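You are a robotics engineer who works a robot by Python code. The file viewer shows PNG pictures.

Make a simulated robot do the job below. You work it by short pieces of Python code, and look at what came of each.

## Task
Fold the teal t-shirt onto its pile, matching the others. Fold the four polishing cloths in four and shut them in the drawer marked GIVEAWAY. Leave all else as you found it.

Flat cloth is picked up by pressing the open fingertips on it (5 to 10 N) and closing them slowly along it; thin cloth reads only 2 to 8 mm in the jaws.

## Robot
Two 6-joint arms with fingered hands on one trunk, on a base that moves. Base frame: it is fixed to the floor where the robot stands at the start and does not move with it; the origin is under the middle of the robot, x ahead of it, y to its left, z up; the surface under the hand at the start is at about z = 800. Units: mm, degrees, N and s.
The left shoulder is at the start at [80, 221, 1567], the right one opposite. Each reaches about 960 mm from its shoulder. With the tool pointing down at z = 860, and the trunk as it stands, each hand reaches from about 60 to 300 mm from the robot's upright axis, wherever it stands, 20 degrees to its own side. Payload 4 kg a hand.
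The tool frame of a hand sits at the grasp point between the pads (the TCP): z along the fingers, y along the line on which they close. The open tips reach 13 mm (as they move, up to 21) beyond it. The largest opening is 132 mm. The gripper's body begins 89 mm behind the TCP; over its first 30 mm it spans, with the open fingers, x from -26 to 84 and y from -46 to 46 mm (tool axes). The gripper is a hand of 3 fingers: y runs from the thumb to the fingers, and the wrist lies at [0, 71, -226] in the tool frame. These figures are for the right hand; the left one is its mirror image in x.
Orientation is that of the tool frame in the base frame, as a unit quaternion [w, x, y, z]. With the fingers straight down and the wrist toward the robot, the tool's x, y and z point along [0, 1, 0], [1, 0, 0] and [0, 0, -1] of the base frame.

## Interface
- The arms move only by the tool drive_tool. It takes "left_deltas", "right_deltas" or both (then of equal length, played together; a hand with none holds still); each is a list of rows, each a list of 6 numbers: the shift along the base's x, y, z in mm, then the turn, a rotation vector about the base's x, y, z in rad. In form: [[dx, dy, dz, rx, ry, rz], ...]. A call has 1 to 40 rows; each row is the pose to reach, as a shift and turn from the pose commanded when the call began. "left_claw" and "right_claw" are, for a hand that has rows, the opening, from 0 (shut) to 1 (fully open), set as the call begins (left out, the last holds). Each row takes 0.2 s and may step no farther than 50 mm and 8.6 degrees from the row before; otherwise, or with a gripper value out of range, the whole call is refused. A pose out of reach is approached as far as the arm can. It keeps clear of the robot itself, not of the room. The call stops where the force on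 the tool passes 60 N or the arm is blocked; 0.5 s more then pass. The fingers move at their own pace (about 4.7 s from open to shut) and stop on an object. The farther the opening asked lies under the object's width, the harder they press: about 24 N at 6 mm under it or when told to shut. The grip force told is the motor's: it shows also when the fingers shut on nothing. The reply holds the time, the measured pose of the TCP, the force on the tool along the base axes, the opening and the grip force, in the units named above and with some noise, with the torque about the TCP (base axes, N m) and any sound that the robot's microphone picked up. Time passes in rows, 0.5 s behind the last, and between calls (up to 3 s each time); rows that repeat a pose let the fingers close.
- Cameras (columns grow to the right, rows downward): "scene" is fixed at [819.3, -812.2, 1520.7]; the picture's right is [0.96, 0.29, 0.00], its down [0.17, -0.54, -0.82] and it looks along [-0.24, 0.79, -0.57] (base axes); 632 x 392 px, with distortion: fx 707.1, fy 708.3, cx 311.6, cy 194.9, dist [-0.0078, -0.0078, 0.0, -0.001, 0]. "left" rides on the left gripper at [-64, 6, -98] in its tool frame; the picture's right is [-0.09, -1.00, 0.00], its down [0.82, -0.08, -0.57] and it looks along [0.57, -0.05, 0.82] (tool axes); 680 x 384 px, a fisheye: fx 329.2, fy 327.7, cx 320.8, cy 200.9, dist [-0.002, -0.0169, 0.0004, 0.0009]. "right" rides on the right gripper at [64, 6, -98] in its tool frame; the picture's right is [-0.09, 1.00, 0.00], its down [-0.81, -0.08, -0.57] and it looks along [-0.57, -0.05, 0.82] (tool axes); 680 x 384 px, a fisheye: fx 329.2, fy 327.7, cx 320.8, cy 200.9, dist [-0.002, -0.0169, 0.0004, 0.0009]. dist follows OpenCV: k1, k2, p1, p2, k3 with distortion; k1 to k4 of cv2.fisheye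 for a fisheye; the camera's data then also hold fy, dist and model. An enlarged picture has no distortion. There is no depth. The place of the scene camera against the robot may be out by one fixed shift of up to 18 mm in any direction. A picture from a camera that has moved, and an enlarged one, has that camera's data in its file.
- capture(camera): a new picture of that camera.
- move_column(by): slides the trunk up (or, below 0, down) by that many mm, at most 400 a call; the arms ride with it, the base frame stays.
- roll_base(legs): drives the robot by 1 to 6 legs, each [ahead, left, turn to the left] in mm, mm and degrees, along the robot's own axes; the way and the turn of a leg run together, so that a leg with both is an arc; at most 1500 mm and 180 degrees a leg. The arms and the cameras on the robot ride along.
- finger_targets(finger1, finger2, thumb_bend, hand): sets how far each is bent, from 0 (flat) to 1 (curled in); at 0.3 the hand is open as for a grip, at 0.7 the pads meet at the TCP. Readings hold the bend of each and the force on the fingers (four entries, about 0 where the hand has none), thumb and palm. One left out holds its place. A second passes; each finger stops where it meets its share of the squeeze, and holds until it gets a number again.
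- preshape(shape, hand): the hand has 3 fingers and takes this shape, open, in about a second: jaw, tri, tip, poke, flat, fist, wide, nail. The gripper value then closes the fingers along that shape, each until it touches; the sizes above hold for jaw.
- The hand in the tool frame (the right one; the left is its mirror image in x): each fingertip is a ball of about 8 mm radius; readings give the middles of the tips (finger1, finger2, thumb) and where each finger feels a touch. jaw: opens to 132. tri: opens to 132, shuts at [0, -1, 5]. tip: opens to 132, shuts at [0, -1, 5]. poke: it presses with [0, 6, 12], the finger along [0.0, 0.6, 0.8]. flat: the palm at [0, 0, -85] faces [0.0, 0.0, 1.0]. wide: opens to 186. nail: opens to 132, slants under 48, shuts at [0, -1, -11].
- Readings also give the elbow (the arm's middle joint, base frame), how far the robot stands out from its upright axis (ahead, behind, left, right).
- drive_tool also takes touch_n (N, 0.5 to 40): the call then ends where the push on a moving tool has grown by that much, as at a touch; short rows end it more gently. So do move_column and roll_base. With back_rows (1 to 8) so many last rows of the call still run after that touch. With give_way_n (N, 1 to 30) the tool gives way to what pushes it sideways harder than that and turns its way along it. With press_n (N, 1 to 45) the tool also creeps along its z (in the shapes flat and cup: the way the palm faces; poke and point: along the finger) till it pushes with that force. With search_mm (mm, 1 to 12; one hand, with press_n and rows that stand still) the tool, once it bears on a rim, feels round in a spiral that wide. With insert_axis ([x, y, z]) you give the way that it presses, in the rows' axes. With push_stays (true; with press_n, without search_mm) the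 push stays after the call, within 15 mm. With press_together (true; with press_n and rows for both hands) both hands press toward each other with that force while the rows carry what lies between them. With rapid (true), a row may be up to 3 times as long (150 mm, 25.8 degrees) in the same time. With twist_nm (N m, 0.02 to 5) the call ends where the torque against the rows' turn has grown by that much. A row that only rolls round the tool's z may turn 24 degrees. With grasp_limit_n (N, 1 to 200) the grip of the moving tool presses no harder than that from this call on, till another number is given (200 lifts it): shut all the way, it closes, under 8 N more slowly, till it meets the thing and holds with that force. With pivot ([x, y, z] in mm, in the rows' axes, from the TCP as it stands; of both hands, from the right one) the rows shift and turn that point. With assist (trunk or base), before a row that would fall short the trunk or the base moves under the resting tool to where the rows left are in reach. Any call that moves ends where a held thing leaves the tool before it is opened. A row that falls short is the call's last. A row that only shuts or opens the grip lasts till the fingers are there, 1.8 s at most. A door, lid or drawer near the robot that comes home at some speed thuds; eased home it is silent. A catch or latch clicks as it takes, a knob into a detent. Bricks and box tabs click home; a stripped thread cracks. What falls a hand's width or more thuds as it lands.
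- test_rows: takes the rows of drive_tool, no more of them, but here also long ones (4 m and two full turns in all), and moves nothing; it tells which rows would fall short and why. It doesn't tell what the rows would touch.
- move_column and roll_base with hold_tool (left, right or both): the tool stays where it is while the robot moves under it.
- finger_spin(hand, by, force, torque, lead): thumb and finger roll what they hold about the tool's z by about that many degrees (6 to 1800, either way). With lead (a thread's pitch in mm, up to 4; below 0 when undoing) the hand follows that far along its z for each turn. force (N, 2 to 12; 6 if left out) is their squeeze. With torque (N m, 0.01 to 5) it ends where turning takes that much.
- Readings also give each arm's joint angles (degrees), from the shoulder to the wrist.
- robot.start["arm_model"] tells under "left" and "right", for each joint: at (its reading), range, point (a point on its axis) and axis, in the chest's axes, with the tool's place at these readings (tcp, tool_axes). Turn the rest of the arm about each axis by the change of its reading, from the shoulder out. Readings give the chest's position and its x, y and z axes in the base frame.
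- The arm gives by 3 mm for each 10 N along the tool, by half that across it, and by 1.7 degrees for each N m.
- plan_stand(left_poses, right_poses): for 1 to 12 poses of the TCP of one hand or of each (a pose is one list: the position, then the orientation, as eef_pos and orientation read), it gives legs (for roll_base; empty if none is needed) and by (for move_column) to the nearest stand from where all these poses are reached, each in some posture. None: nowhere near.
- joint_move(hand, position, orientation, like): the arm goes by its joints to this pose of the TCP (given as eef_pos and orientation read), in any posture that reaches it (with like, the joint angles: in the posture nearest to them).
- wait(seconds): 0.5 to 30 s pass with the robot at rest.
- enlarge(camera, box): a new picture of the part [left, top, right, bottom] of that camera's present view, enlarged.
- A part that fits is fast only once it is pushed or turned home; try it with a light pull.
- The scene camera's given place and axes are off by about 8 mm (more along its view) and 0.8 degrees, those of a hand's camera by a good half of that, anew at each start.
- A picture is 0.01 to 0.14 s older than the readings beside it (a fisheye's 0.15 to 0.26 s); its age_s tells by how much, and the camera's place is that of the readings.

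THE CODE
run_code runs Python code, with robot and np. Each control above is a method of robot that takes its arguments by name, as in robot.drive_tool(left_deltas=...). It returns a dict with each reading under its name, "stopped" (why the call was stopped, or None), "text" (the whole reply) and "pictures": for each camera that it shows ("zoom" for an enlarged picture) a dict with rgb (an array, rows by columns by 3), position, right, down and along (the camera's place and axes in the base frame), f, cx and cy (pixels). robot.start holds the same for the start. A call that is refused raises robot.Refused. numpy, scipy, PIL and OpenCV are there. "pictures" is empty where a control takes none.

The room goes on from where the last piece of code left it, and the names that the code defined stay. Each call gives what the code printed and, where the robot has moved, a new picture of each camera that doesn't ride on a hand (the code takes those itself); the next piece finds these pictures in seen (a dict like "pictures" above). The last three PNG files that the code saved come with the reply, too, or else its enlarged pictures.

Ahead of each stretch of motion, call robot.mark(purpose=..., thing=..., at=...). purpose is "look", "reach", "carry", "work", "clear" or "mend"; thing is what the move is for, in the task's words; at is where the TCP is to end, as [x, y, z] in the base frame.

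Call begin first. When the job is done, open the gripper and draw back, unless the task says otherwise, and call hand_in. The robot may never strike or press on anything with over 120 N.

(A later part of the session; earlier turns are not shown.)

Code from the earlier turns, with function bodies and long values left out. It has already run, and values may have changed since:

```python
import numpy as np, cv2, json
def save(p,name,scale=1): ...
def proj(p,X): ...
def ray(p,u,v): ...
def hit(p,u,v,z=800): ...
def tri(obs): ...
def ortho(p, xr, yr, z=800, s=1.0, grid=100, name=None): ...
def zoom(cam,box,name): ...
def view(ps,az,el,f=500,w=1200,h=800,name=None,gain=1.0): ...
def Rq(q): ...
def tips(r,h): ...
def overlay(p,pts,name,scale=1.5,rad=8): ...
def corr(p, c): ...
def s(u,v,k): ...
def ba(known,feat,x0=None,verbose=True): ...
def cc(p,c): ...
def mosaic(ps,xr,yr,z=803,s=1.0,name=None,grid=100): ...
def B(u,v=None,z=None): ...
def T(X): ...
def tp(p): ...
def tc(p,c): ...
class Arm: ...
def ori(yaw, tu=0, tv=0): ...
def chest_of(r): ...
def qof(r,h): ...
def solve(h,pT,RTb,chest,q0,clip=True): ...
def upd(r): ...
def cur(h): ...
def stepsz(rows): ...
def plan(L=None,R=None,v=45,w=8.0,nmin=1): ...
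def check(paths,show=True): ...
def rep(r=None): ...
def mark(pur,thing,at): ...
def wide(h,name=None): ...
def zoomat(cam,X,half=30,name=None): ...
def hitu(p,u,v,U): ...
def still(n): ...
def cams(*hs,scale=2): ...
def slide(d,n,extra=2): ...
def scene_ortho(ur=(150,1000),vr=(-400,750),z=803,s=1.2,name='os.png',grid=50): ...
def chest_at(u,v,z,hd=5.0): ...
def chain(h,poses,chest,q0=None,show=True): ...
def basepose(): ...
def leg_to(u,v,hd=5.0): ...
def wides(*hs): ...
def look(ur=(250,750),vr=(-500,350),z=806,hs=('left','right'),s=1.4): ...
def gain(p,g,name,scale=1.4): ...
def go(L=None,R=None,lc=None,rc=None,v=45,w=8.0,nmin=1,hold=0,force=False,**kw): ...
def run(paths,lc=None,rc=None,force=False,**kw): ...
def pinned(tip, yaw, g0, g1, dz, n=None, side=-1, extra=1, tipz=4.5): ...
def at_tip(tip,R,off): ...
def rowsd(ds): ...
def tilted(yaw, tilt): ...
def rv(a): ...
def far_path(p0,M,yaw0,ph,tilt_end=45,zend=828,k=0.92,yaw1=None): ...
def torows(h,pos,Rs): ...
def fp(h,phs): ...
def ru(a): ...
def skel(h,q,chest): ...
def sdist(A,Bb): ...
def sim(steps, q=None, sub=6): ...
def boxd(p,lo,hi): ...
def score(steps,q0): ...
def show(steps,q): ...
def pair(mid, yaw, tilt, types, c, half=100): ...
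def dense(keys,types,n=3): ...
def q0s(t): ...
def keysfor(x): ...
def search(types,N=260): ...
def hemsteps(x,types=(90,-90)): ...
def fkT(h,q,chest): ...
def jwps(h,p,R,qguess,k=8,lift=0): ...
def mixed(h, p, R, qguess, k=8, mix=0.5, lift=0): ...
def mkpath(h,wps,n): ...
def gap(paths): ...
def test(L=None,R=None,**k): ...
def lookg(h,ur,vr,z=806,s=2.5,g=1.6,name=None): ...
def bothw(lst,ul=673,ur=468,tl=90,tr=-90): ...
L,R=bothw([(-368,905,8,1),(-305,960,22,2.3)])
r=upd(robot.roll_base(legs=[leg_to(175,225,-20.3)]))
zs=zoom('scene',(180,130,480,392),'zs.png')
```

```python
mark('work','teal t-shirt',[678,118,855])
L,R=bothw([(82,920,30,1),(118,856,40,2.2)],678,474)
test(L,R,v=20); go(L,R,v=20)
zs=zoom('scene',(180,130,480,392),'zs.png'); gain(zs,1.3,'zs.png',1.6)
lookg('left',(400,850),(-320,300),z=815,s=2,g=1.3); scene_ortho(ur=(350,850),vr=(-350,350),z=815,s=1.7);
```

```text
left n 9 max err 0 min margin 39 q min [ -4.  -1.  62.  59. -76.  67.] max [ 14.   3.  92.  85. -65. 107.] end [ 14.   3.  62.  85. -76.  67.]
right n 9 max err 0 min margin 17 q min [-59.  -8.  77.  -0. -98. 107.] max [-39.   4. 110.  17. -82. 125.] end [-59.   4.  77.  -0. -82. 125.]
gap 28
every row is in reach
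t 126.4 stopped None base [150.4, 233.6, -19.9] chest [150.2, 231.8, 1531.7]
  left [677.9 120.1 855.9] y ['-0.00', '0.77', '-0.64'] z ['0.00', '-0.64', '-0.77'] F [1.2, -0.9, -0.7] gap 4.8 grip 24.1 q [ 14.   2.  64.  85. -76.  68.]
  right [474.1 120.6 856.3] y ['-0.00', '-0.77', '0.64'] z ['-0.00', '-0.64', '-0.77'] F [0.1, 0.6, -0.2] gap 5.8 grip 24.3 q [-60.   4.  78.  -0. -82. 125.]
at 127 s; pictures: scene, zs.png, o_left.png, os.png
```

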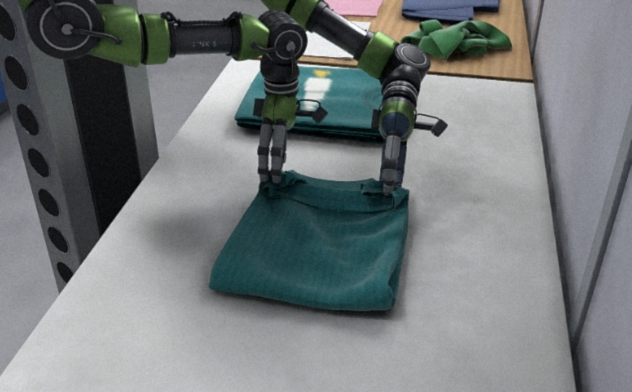

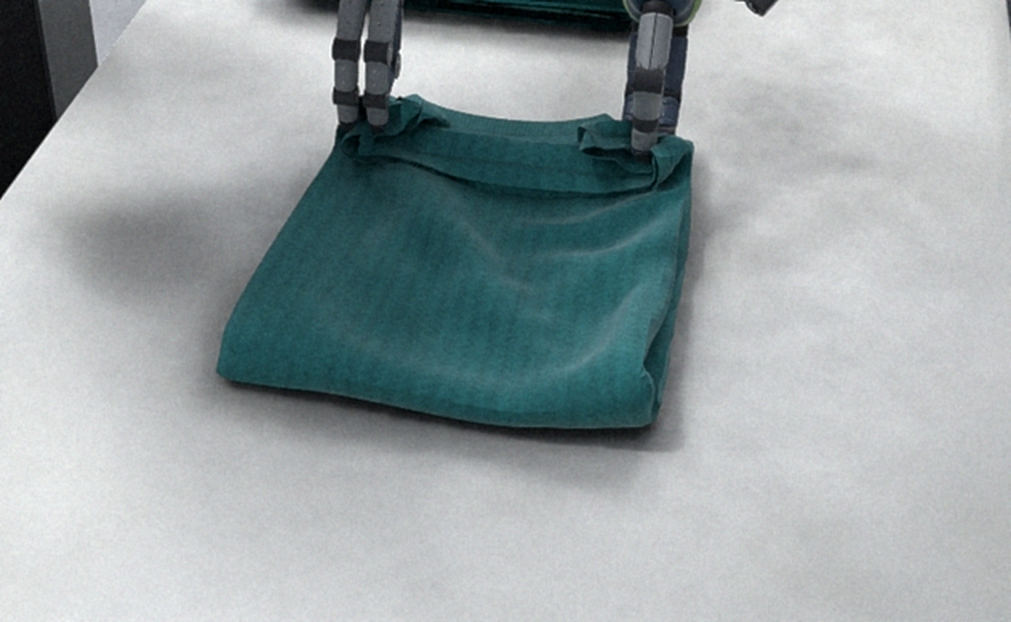

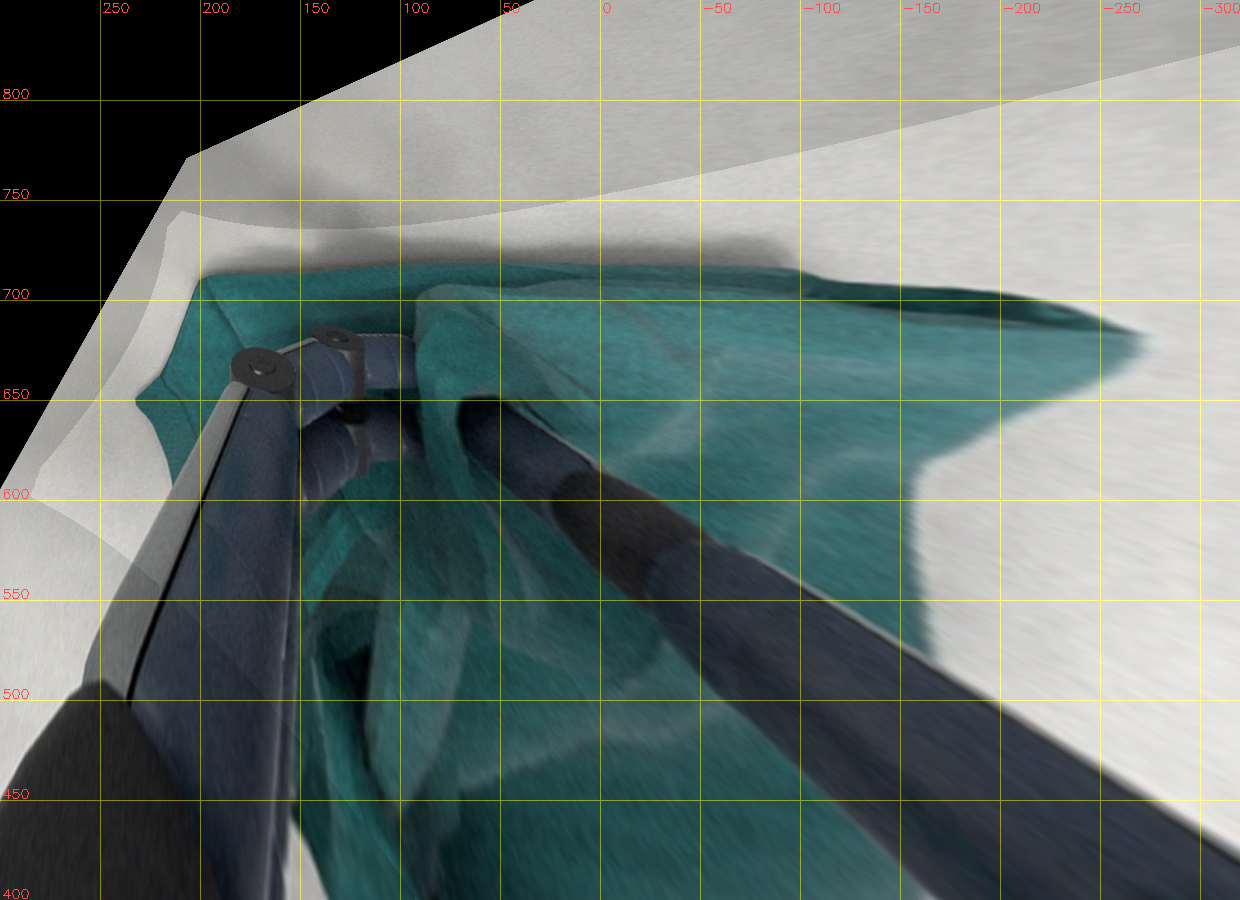

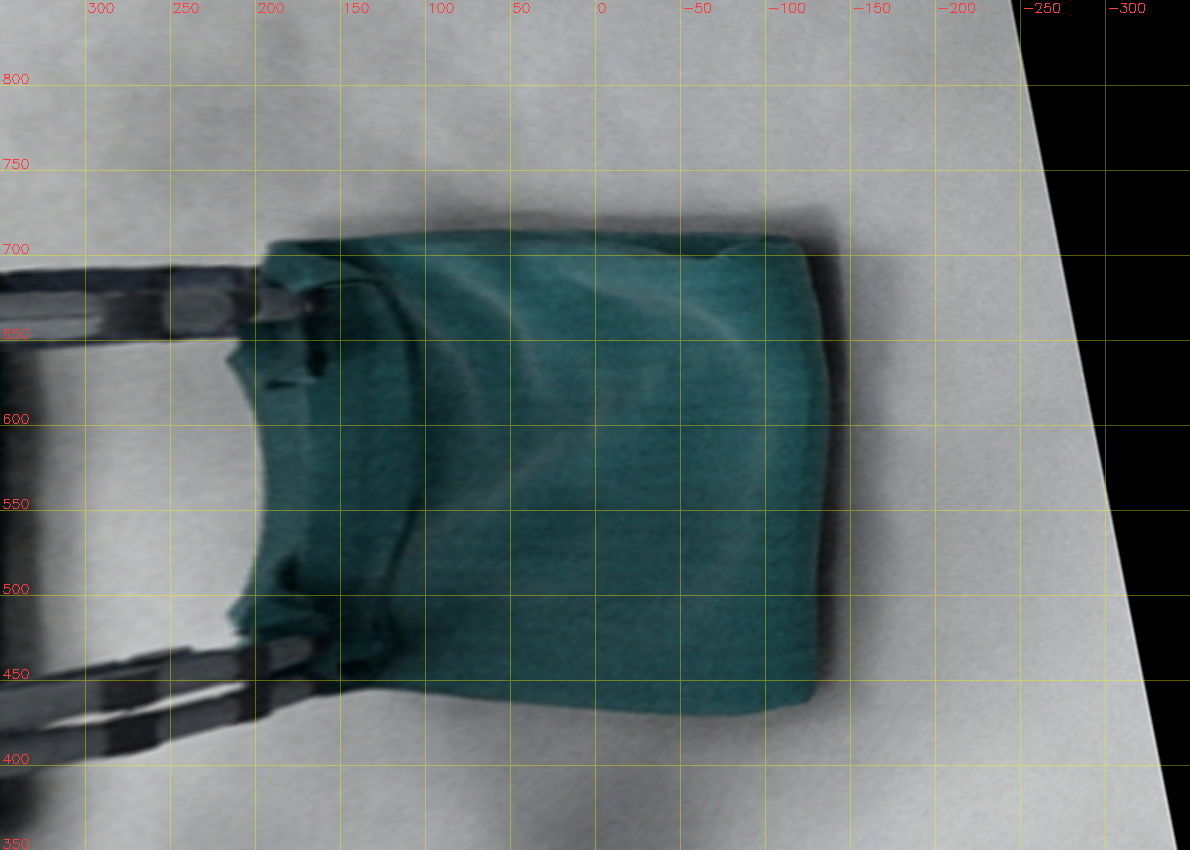

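```python
mark('clear','teal t-shirt',[678,222,885])
L,R=bothw([(119,858,34,1),(124,847,12,2.2),(205,841,5,4.4),(218,885,3,5.6)],676,478)
test(L,R,v=20); go(L,R,lc=0.2,rc=0.2,v=20)
zs=zoom('scene',(180,130,480,392),'zs.png'); gain(zs,1.3,'zs.png',1.6)
lookg('left',(400,850),(-220,380),z=815,s=2,g=1.3); scene_ortho(ur=(350,850),vr=(-350,350),z=815,s=1.7);
```

```text
left n 16 max err 0 min margin 36 q min [  2.  -4.  64.  42. -79.  68.] max [ 14.   3.  92.  84. -65.  99.] end [ 11.  -4.  92.  42. -79.  99.]
right n 16 max err 0 min margin 33 q min [-59.  -3.  78.   1. -82. 104.] max [-44.   4.  90.  34. -68. 124.] end [-52.  -1.  90.  34. -73. 112.]
gap 31
every row is in reach
t 130.6 stopped None base [150.4, 233.6, -19.9] chest [149.9, 231.7, 1531.7]
  left [675.8 217.2 885. ] y ['0.01', '1.00', '-0.06'] z ['-0.00', '-0.06', '-1.00'] F [0.4, -0.1, -0.6] gap 25.2 grip 0.1 q [ 11.  -4.  92.  43. -80.  99.]
  right [477.4 217.5 885.1] y ['0.00', '-1.00', '0.05'] z ['-0.00', '-0.05', '-1.00'] F [0.0, -0.2, 0.0] gap 27.6 grip 0.1 q [-53.  -1.  90.  34. -73. 112.]
at 131 s; pictures: scene, zs.png, o_left.png, os.png
```

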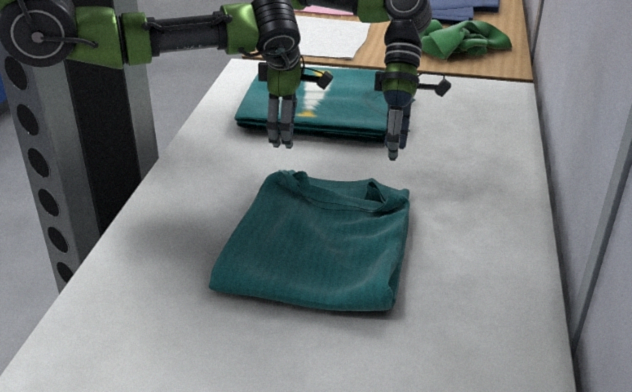

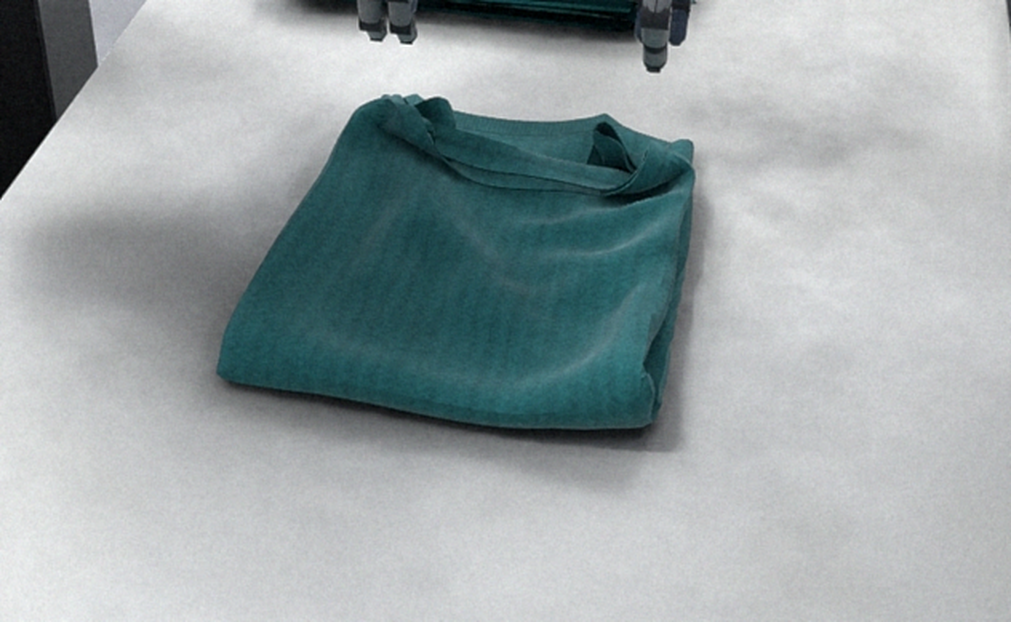

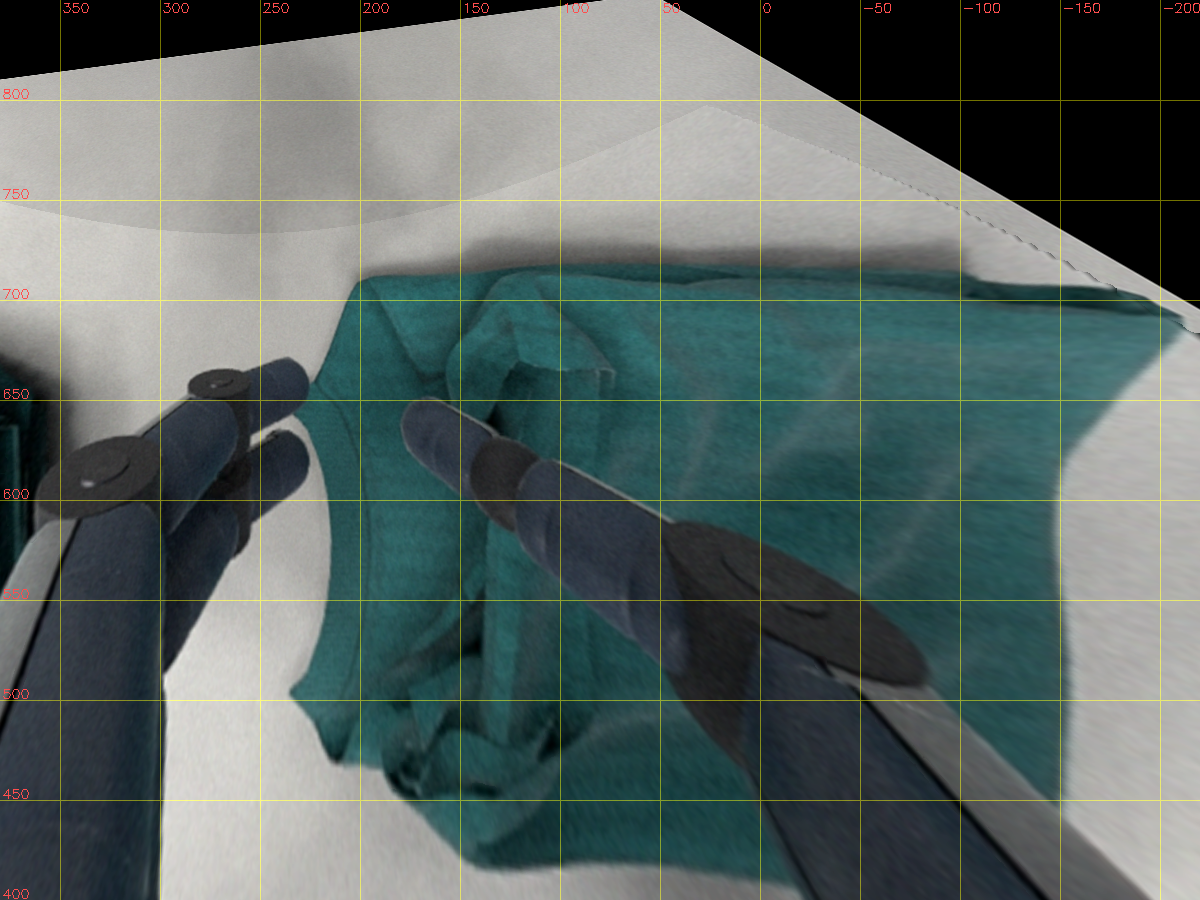

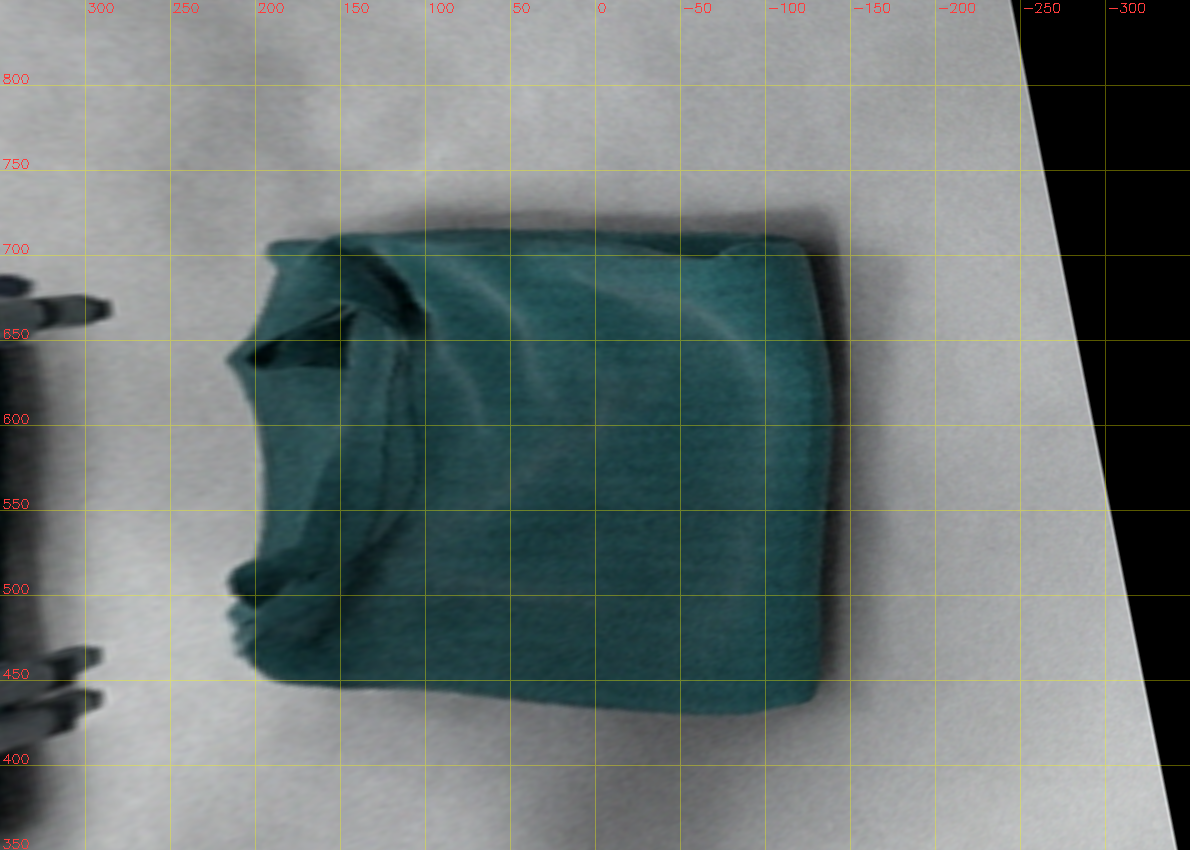

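```python
zs=zoom('scene',(260,160,420,240),'zs.png'); gain(zs,1.5,'zs.png',2); ZS=tc(zs,'scene')
zl=zoomat('left',[600,110,825],110); gain(zl,1.6,'zl.png',1.5); ZL=tc(zl,'left')
zr=zoom('right',(0,0,330,10),'zr.png'); gain(zr,1.8,'zr.png',1.5); ZR=tc(zr,'right')
```

```text
at 131 s; pictures: zs.png, zl.png, zr.png
```

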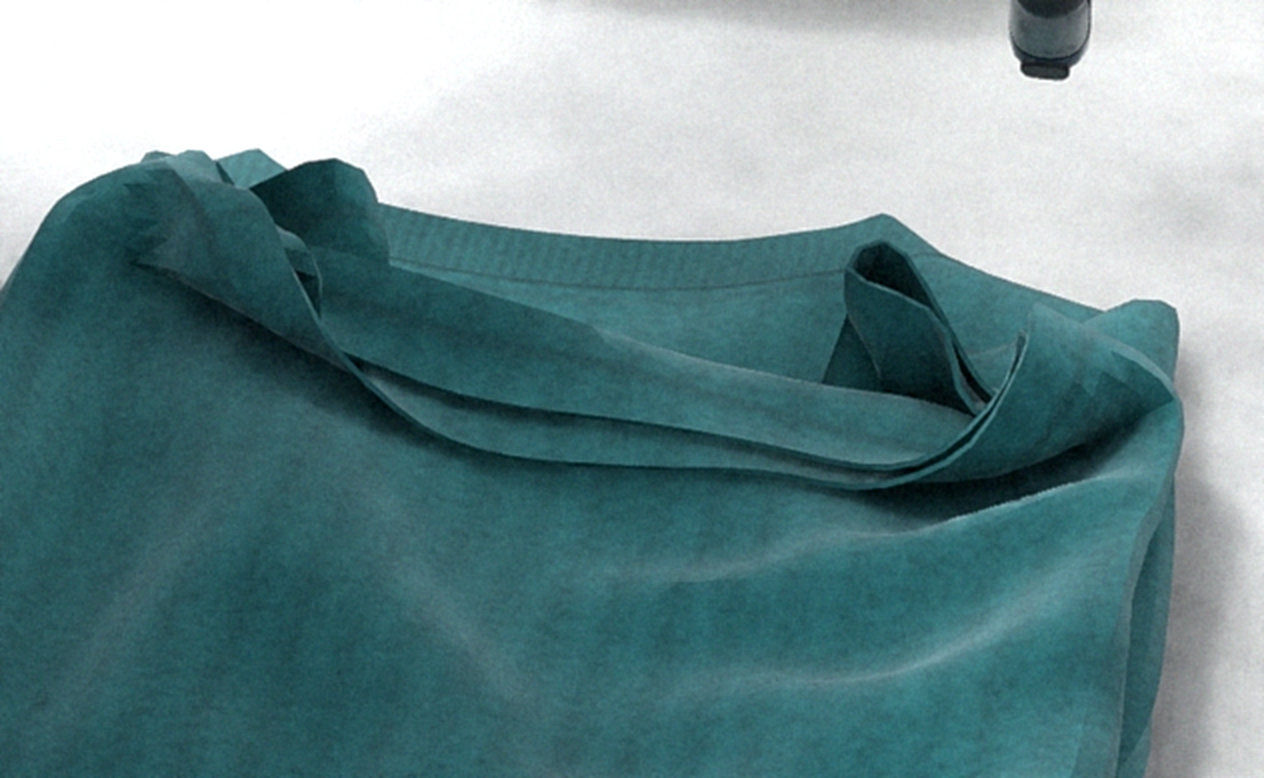

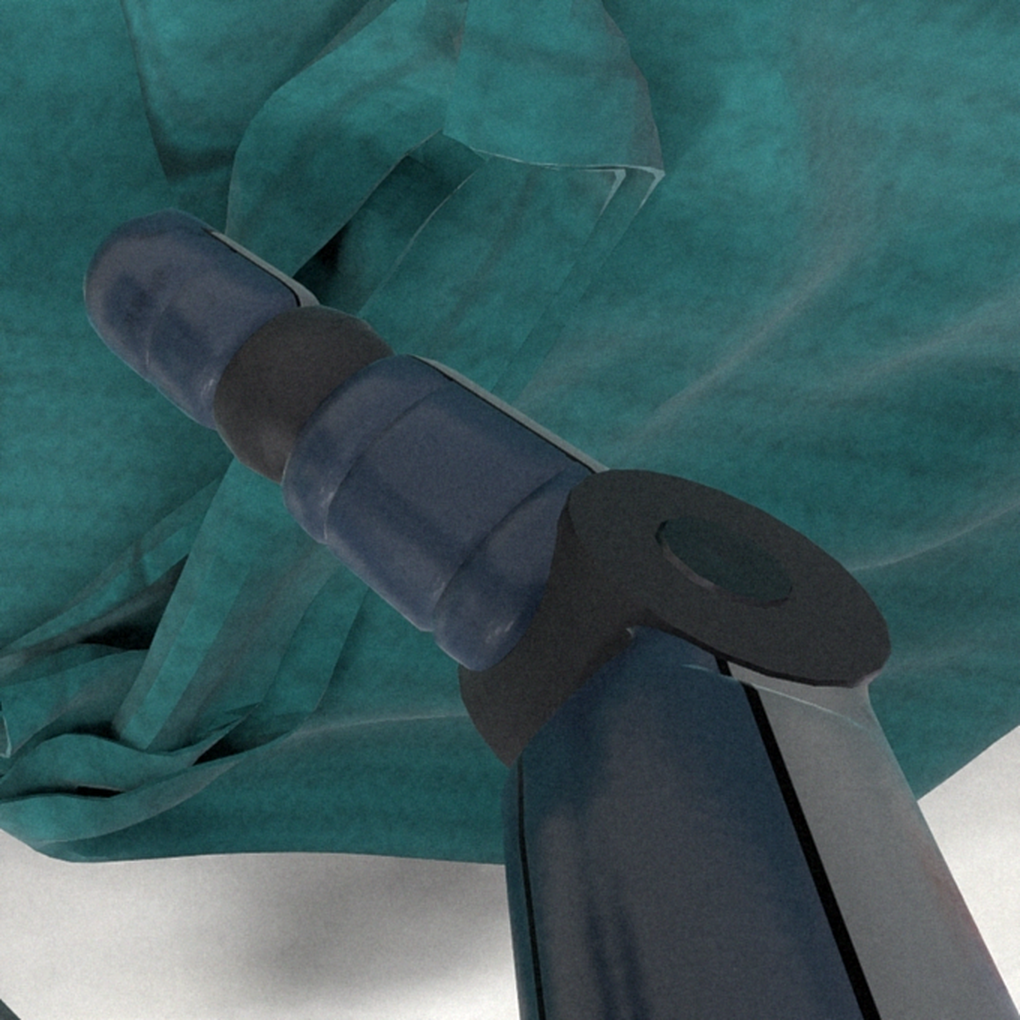

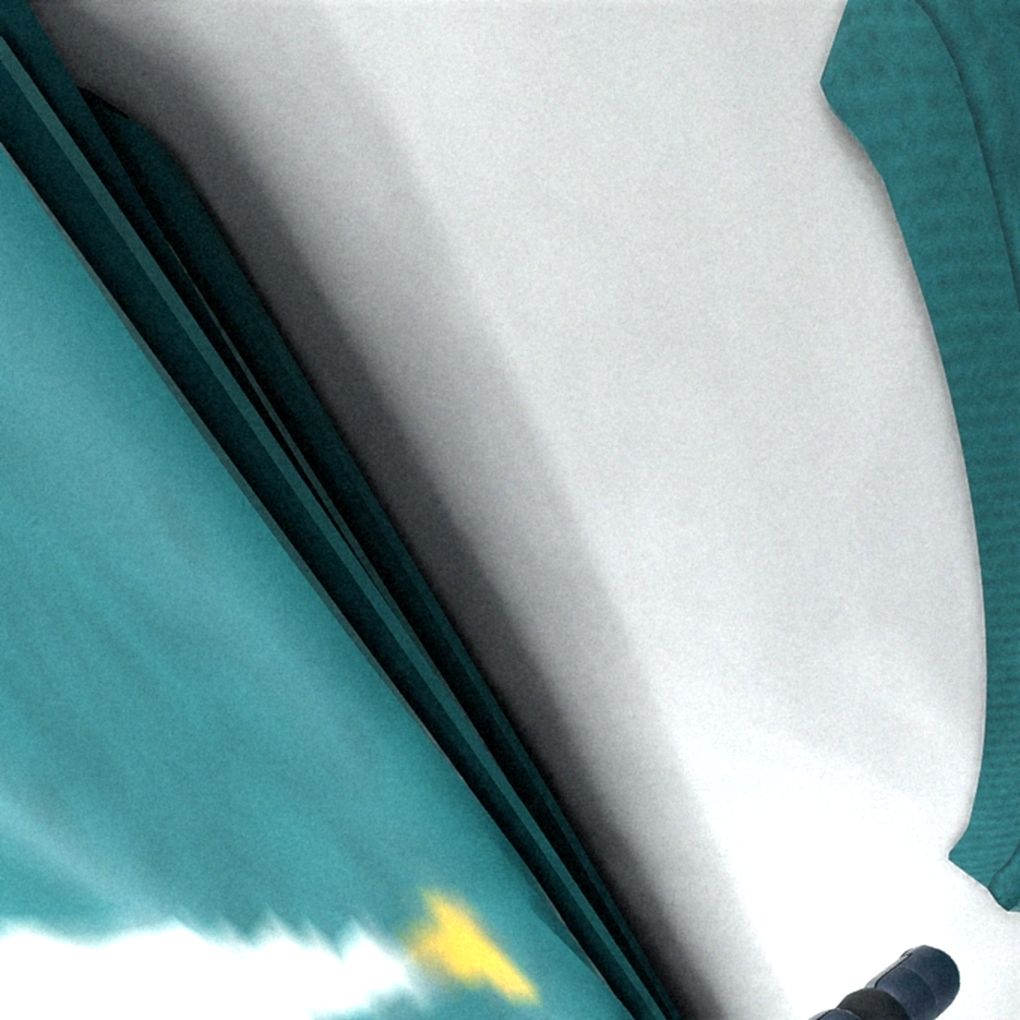

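```python
def tr2(pa,a,sa,pb,b,sb):
    X,e=tri([(pa,a[0]/sa,a[1]/sa),(pb,b[0]/sb,b[1]/sb)]); print(X.round(1),np.round(e,1)); return X
tr2(ZS,(955,448),2,ZL,(660,175),1.5); tr2(ZS,(1028,305),2,ZL,(445,133),1.5); tr2(ZS,(885,214),2,ZR,(820,85),1.5); tr2(ZS,(258,150),2,ZR,(950,856),1.5)
tr2(ZS,(345,355),2,ZL,(255,706),1.5); tr2(ZS,(500,455),2,ZL,(355,610),1.5);
```

```text
[670.6  94.3 836.6] [2.6 2.6]
[679.9 140.3 844.3] [1.6 1.6]
[637.9 236.4 802.8] [0.9 0.9]
[485.  235.2 802.7] [0.9 0.9]
[529.6 116.3 832.5] [4.2 4.2]
[564.1  98.9 826.1] [8.4 8.4]
at 131 s; pictures: none, as the robot has not moved
```

```python
Rl=ru(18)@ori(90); Rr_=ru(18)@ori(-90); offl=[0,-39,4]; offr=[0,39,5]
L=[(at_tip([664,110,885],Rl,offl),Rl,1.6),(at_tip([662,64,865],Rl,offl),Rl,2.7),(at_tip([662,64,834],Rl,offl),Rl,3.7),(at_tip([662,125,832],Rl,offl),Rl,5.8)]
R=[(at_tip([500,120,885],Rr_,offr),Rr_,1.6),(at_tip([510,80,865],Rr_,offr),Rr_,2.7),(at_tip([510,80,833],Rr_,offr),Rr_,3.7),(at_tip([510,135,831],Rr_,offr),Rr_,5.8)]
test(L,R,v=22)
mark('mend','teal t-shirt',L[-1][0])
go(L,R,lc=0.46,rc=0.46,v=22)
zs=zoom('scene',(200,130,440,320),'zs.png'); gain(zs,1.4,'zs.png',2)
```

```text
left n 17 max err 0 min margin 36 q min [-16.  -3.  72.  17. -79. 101.] max [  9.  10.  93.  41. -68. 128.] end [-10.   4.  79.  19. -72. 120.]
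right n 17 max err 0 min margin 28 q min [-50.  -3.  75.  36. -87.  78.] max [-24.   1.  92.  60. -74. 110.] end [-32.   1.  75.  60. -77.  82.]
gap 16
every row is in reach
t 134.9 stopped None base [150.4, 233.6, -19.9] chest [150.2, 230.9, 1531.7]
  left [662.3 160.7 848.4] y ['-0.00', '0.95', '0.31'] z ['0.01', '0.31', '-0.95'] F [0.2, -0.1, 0.5] gap 60.8 grip 0.0 q [-10.   4.  80.  18. -72. 121.]
  right [510.1 170.1 847.8] y ['0.00', '-0.95', '-0.31'] z ['0.00', '0.31', '-0.95'] F [-0.3, -1.3, 0.6] gap 60.6 grip 0.0 q [-33.   0.  76.  60. -76.  82.]
at 135 s; pictures: scene, zs.png
```

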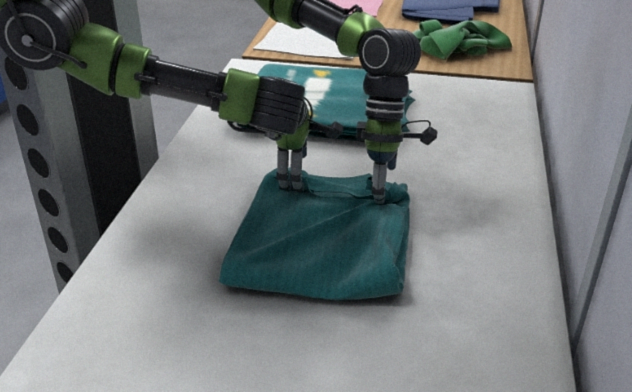

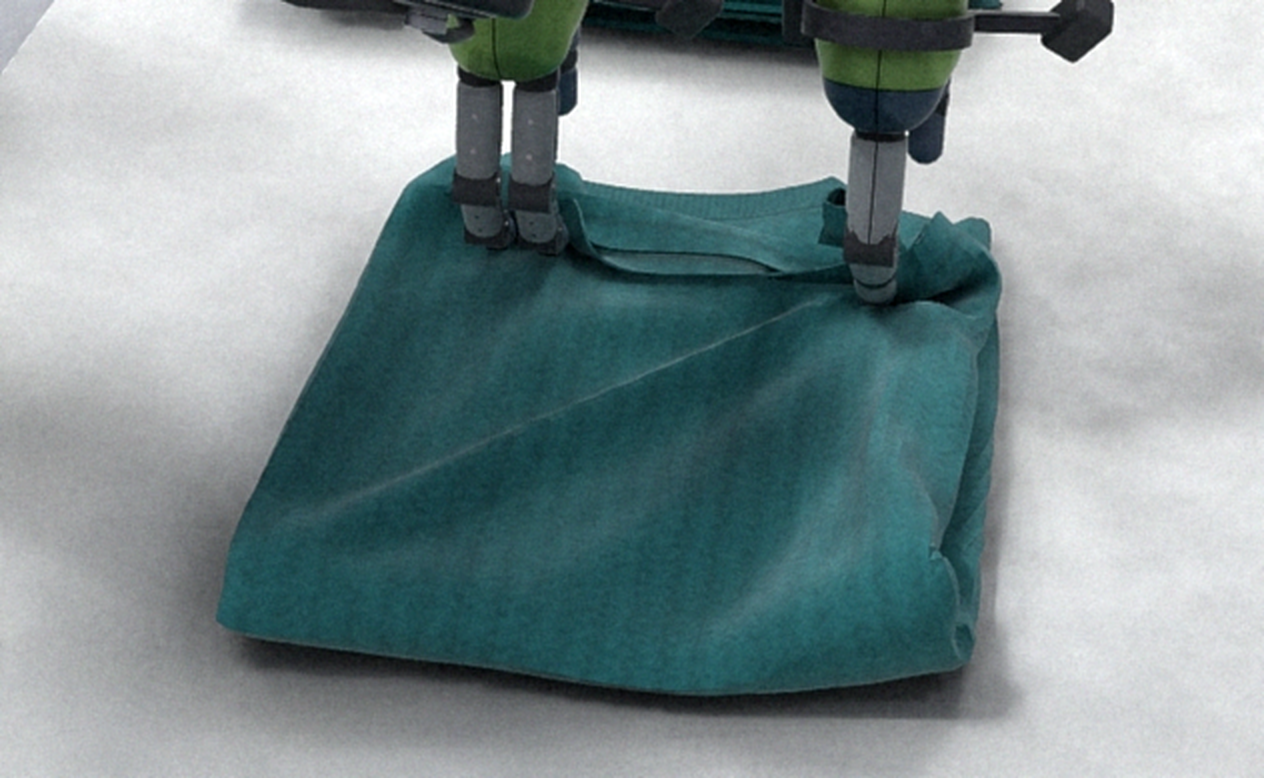

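```python
pl_,pr_=cur('left')[0],cur('right')[0]
mark('mend','teal t-shirt',pl_+[0,-55,0])
go([(pl_+[-1,-55,0],None)],[(pr_+[-1,-50,0],None)],v=14)
zs=zoom('scene',(200,130,440,320),'zs.png'); gain(zs,1.4,'zs.png',2)
scene_ortho(ur=(350,850),vr=(-350,350),z=815,s=1.7);
```

```text
t 136.7 stopped None base [150.4, 233.6, -19.9] chest [150.4, 230.6, 1531.7]
  left [661.4 106.1 848.4] y ['-0.00', '0.95', '0.32'] z ['0.00', '0.32', '-0.95'] F [0.2, 1.2, 0.2] gap 60.6 grip 0.1 q [-16.   9.  74.  17. -69. 126.]
  right [508.8 119.7 847.9] y ['0.00', '-0.95', '-0.31'] z ['0.00', '0.31', '-0.95'] F [0.1, -0.8, 1.0] gap 60.6 grip 0.0 q [-25.  -0.  77.  59. -83.  78.]
at 137 s; pictures: scene, zs.png, os.png
```

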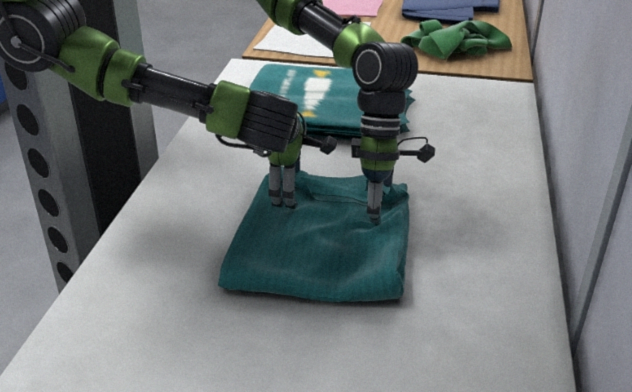

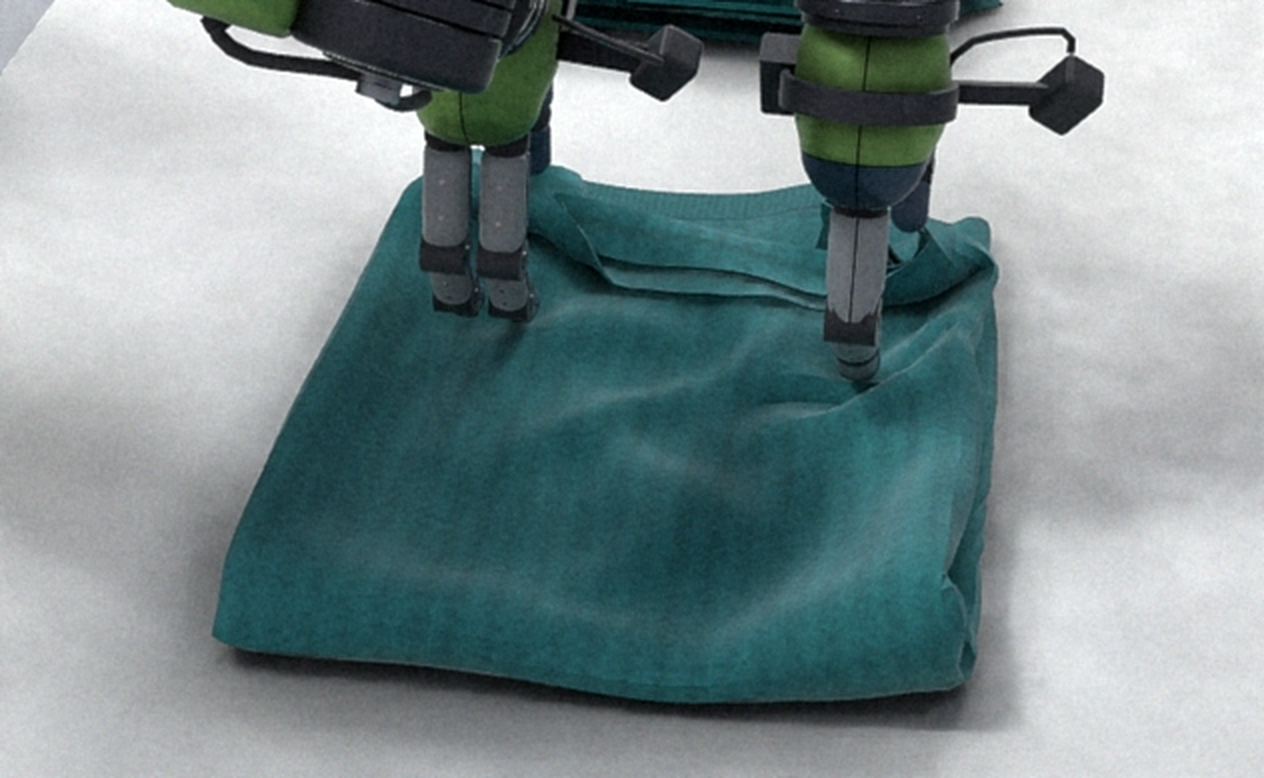

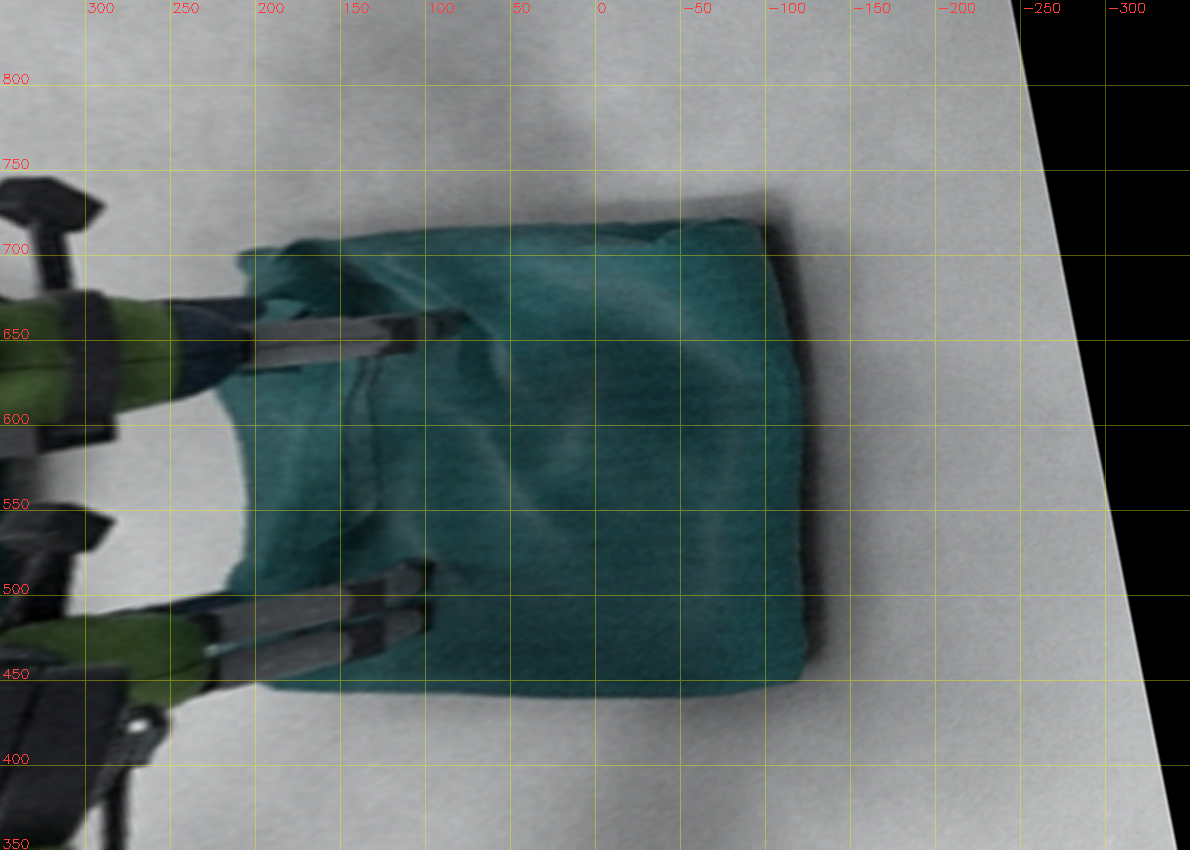

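```python
def keysfor(x):
    vb,dh,z1,t1,v1,t2,u2,ub,vb2,t3,yw=x
    return [[580,-90,828,0,-7,175,vb,z1,dh],[580,-40,950,0,t1*.5,175,vb,z1,dh],
      [570,v1,1200-(1580-z1),yw,t1,175,vb,z1,dh],[570,v1,1200,yw,t1,175,vb,1580,dh],
      [u2,508,1200,90,t2,ub,vb2,1580,0],[u2-20,508,1150,90,t2,ub,vb2,1580,0],[470,508,1030,90,(t2+t3)/2,ub,vb2,1580,0],[355,508,865,90,t3,ub,vb2,1580,0],[300,508,860,90,10,ub,vb2,1580,0]]
lo=np.array([100,-60,1480,0,-60,0,660,-200,150,35,0]); hi=np.array([255,-10,1580,60,200,35,690,100,420,60,40])
b=search((90,90),1200); print(b)
show(dense(keysfor(b[1]),(90,90),2),q0s((90,90)))
```

```text
(np.float64(13.904523455789882), array([ 255. ,  -35.6, 1525.9,   32.8,   20.2,   35. ,  686. , -118.8,  260.7,   35. ,   23.7]), (14, 28, 106, 29))
[680. -90. 828.] gap 60 | l [-19  35  29  29 -40 126] e0 m27 el[ 310  142 -283] | r [-24   2  79 -33 -76 -95] e0 m39 el[ 120 -201 -373]
[680. -65. 889.] gap 42 | l [-14  17  67  35 -53 126] e0 m46 el[ 218  186 -346] | r [-35  -1  90 -45 -89 -90] e0 m26 el[ 101 -204 -375]
[680. -40. 950.] gap 28 | l [ -8   8  86  46 -58 121] e0 m51 el[ 165  208 -365] | r [ -45   -1   96  -57 -101  -90] e0 m14 el[  99 -198 -375]
[ 673.   11. 1048.] gap 51 | l [ -4  -3 111  42 -58 136] e0 m36 el[  95  220 -376] | r [ -51   -4  112  -67 -101 -106] e0 m14 el[  84 -211 -376]
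[ 662.   60. 1146.] gap 71 | l [ -1 -11 132  35 -57 149] e0 m15 el[  41  221 -375] | r [ -57   -5  126  -74  -97 -121] e0 m18 el[  80 -214 -376]
[ 662.   60. 1173.] gap 71 | l [ -1 -11 132  35 -57 149] e0 m15 el[  41  221 -375] | r [ -57   -5  126  -74  -97 -121] e0 m18 el[  80 -214 -376]
[ 662.   60. 1200.] gap 71 | l [ -1 -11 132  35 -57 149] e0 m15 el[  41  221 -375] | r [ -57   -5  126  -74  -97 -121] e0 m18 el[  80 -214 -376]
[ 683.  348. 1200.] gap 66 | l [ 18   1 119  40 -57 145] e0 m27 el[ 120  235 -373] | r [ -51   16  100  -65  -77 -122] e0 m38 el[ 163 -111 -349]
[ 686.  608. 1200.] gap 85 | l [ 13  30  78  22 -35 158] e0 m14 el[ 289  271 -305] | r [ -34   50   42  -62  -38 -114] e0 m40 el[ 333  -46 -210]
[ 676.  608. 1175.] gap 85 | l [ 13  27  78  24 -33 156] e0 m16 el[ 277  269 -314] | r [ -35   48   41  -65  -37 -110] e0 m39 el[ 327  -47 -220]
[ 666.  608. 1150.] gap 85 | l [ 14  25  77  27 -30 153] e0 m19 el[ 265  267 -322] | r [ -35   47   39  -69  -37 -105] e0 m37 el[ 320  -48 -227]
[ 568.  608. 1090.] gap 82 | l [ 17   9  90  34 -29 145] e0 m27 el[ 170  249 -363] | r [ -41   30   60  -68  -43 -106] e0 m58 el[ 241  -77 -305]
[ 470.  608. 1030.] gap 77 | l [ 21  -5  96  51 -27 126] e0 m46 el[  82  223 -376] | r [-49  18  68 -73 -49 -98] e0 m58 el[ 177 -106 -344]
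[412. 608. 948.] gap 72 | l [ 25 -10  87  82 -25  92] e0 m56 el[  50  209 -375] | r [-54  16  56 -84 -52 -79] e0 m53 el[ 159 -107 -349]
[355. 608. 865.] gap 69 | l [ 31 -11  73 108 -32  60] e0 m55 el[  44  202 -375] | r [-60  22  31 -96 -57 -55] e0 m29 el[ 162  -69 -333]
[328. 608. 862.] gap 67 | l [ 30 -13  81  72 -28  95] e0 m53 el[  32  195 -373] | r [-59  16  48 -74 -52 -77] e0 m46 el[ 147 -101 -350]
[300. 608. 860.] gap 68 | l [ 28 -13  86  41 -34 125] e0 m47 el[  32  197 -373] | r [-58  14  55 -55 -52 -94] e0 m49 el[ 146 -111 -353]
at 137 s; pictures: none, as the robot has not moved
```

```python
lo=np.array([219,-25,1532,0,-60,0,660,-200,150,35,0]); hi=np.array([219.1,-24.9,1532.1,60,200,35,690,100,420,60,50])
b2=search((90,90),500); print(b2)
show(dense(keysfor(b2[1]),(90,90),2)[:7],q0s((90,90)))
```

```text
(np.float64(-111.85553501376296), array([ 219. ,  -25. , 1532. ,   42.1,  -19.3,   13.4,  668.3, -200. ,  343.2,   35.1,   44.4]), None)
[680. -90. 828.] gap 66 | l [-27  50  -1  42 -28 108] e9 m-3 el[ 353   81 -212] | r [-19  -6  86 -33 -79 -90] e0 m36 el[  76 -221 -376]
[680. -65. 889.] gap 78 | l [-21  67 -38 104 -32  40] e0 m-40 el[ 411   92 -111] | r [-33  -7  95 -47 -94 -83] e0 m21 el[  70 -225 -376]
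[680. -40. 950.] gap 84 | l [-14  75 -57 119 -51  18] e0 m-59 el[435 129 -60] | r [ -45   -5   97  -60 -109  -83] e0 m6 el[  81 -216 -376]
[ 668.    8. 1051.] gap 90 | l [-14  86 -86 151 -71   0] e0 m-88 el[440 129  16] | r [ -48  -14  118  -72  -95 -103] e0 m20 el[  40 -261 -373]
[ 641.   51. 1152.] gap 90 | l [ -25   93 -108  184  -96    1] e0 m-110 el[412  66  62] | r [ -44  -23  136  -72  -70 -118] e0 m11 el[  -6 -299 -360]
[ 641.   51. 1176.] gap 90 | l [ -25   93 -108  184  -96    1] e0 m-110 el[412  66  62] | r [ -44  -23  136  -72  -70 -118] e0 m11 el[  -6 -299 -360]
[ 641.   51. 1200.] gap 90 | l [ -25   93 -108  184  -96    1] e0 m-110 el[412  66  62] | r [ -44  -23  136  -72  -70 -118] e0 m11 el[  -6 -299 -360]
at 137 s; pictures: none, as the robot has not moved
```

```python
mark('reach','teal t-shirt',[682,-85,885])
pl_,pr_=cur('left')[0],cur('right')[0]
go([(pl_+[0,0,30],None,1),([680,70,905],ru(10)@ori(90),2)],[(pr_+[0,0,30],None,1),([480,85,905],ru(8)@ori(-90),2)],v=25)
r=upd(robot.roll_base(legs=[leg_to(172,245,-31)])); rep(r); print(basepose())
Rg=ru(7)@ori(90)
R=mixed('right',[478,-95,885],Rg,[-24,0,90,-33,-85,-95],k=6,mix=0.75); L=[([690,-40,895],ru(7)@ori(95)),([684,-80,885],Rg)]
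for w in R: print(w[0].round(),w[1][:,2].round(2))
test(L,R,w=8.5)
```

```text
t 138.4 stopped None base [150.4, 233.6, -19.9] chest [150.3, 230.4, 1531.7]
  left [680.   70.1 904.7] y ['0.00', '0.99', '0.17'] z ['-0.00', '0.17', '-0.99'] F [0.4, 0.8, -0.2] gap 60.8 grip 0.1 q [-14.  10.  81.  24. -73. 126.]
  right [480.4  84.9 905.7] y ['-0.00', '-0.99', '-0.14'] z ['0.00', '0.14', '-0.99'] F [0.3, 0.2, 0.1] gap 60.6 grip 0.0 q [-25.  -8.  98.  48. -90.  90.]
t 140.0 stopped None base [149.0, 254.4, -30.6] chest [149.4, 256.3, 1531.7]
  left [644.6   1.5 904.8] y ['0.19', '0.97', '0.17'] z ['0.03', '0.17', '-0.99'] F [0.0, 0.3, -0.3] gap 60.8 grip 0.1 q [-14.  10.  81.  24. -73. 126.]
  right [451.3  54.1 905.7] y ['-0.19', '-0.97', '-0.14'] z ['0.03', '0.13', '-0.99'] F [-0.8, -0.2, 0.5] gap 60.6 grip 0.1 q [-25.  -8.  98.  48. -90.  90.]
(array([170.6, 240.4]), -30.6)
[467.  22. 901.] [ 0.3 -0.1 -0.9]
[481.  -3. 900.] [ 0.6 -0.1 -0.8]
[489. -24. 898.] [ 0.7  0.  -0.7]
[491. -43. 894.] [ 0.6  0.2 -0.8]
[486. -66. 888.] [ 0.4  0.2 -0.9]
[478. -95. 885.] [ 0.   0.1 -1. ]
left n 27 max err 0 min margin 35 q min [-16.  11.  56.  21. -72. 126.] max [-12.  25.  80.  24. -56. 137.] end [-16.  25.  56.  24. -56. 133.]
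right n 27 max err 0 min margin 25 q min [-28. -14.  89. -32. -90. -99.] max [-21.   0. 103.  47. -84.  88.] end [-25.   0.  89. -32. -84. -99.]
gap 63
every row is in reach
at 140 s; pictures: scene
```

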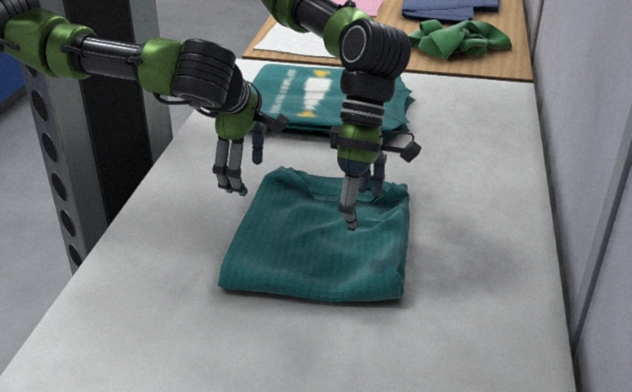

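```python
R=mixed('right',[478,-95,885],Rg,[-24,0,90,-33,-85,-95],k=6,mix=0.75,lift=15)
go(L,R,lc=0.43,rc=0.43,w=8.5)
lookg('left',(400,780),(-220,150),z=820,s=2.4,g=1.3); lookg('right',(380,760),(-220,150),z=820,s=2.4,g=1.5)
zs=zoom('scene',(200,200,440,330),'zs.png'); gain(zs,1.4,'zs.png',2)
```

```text
t 146.6 stopped None base [149.0, 254.5, -30.6] chest [150.5, 255.0, 1531.7]
  left [684.2 -80.3 884.9] y ['-0.00', '0.99', '0.13'] z ['-0.00', '0.13', '-0.99'] F [0.3, 0.5, 0.0] gap 56.7 grip 0.0 q [-16.  24.  58.  23. -57. 134.]
  right [478.5 -95.3 884.3] y ['0.00', '0.99', '0.12'] z ['-0.00', '0.12', '-0.99'] F [-0.2, -0.6, 0.4] gap 56.4 grip 0.1 q [-25.  -0.  90. -33. -84. -98.]
at 147 s; pictures: scene, o_left.png, o_right.png, zs.png
```

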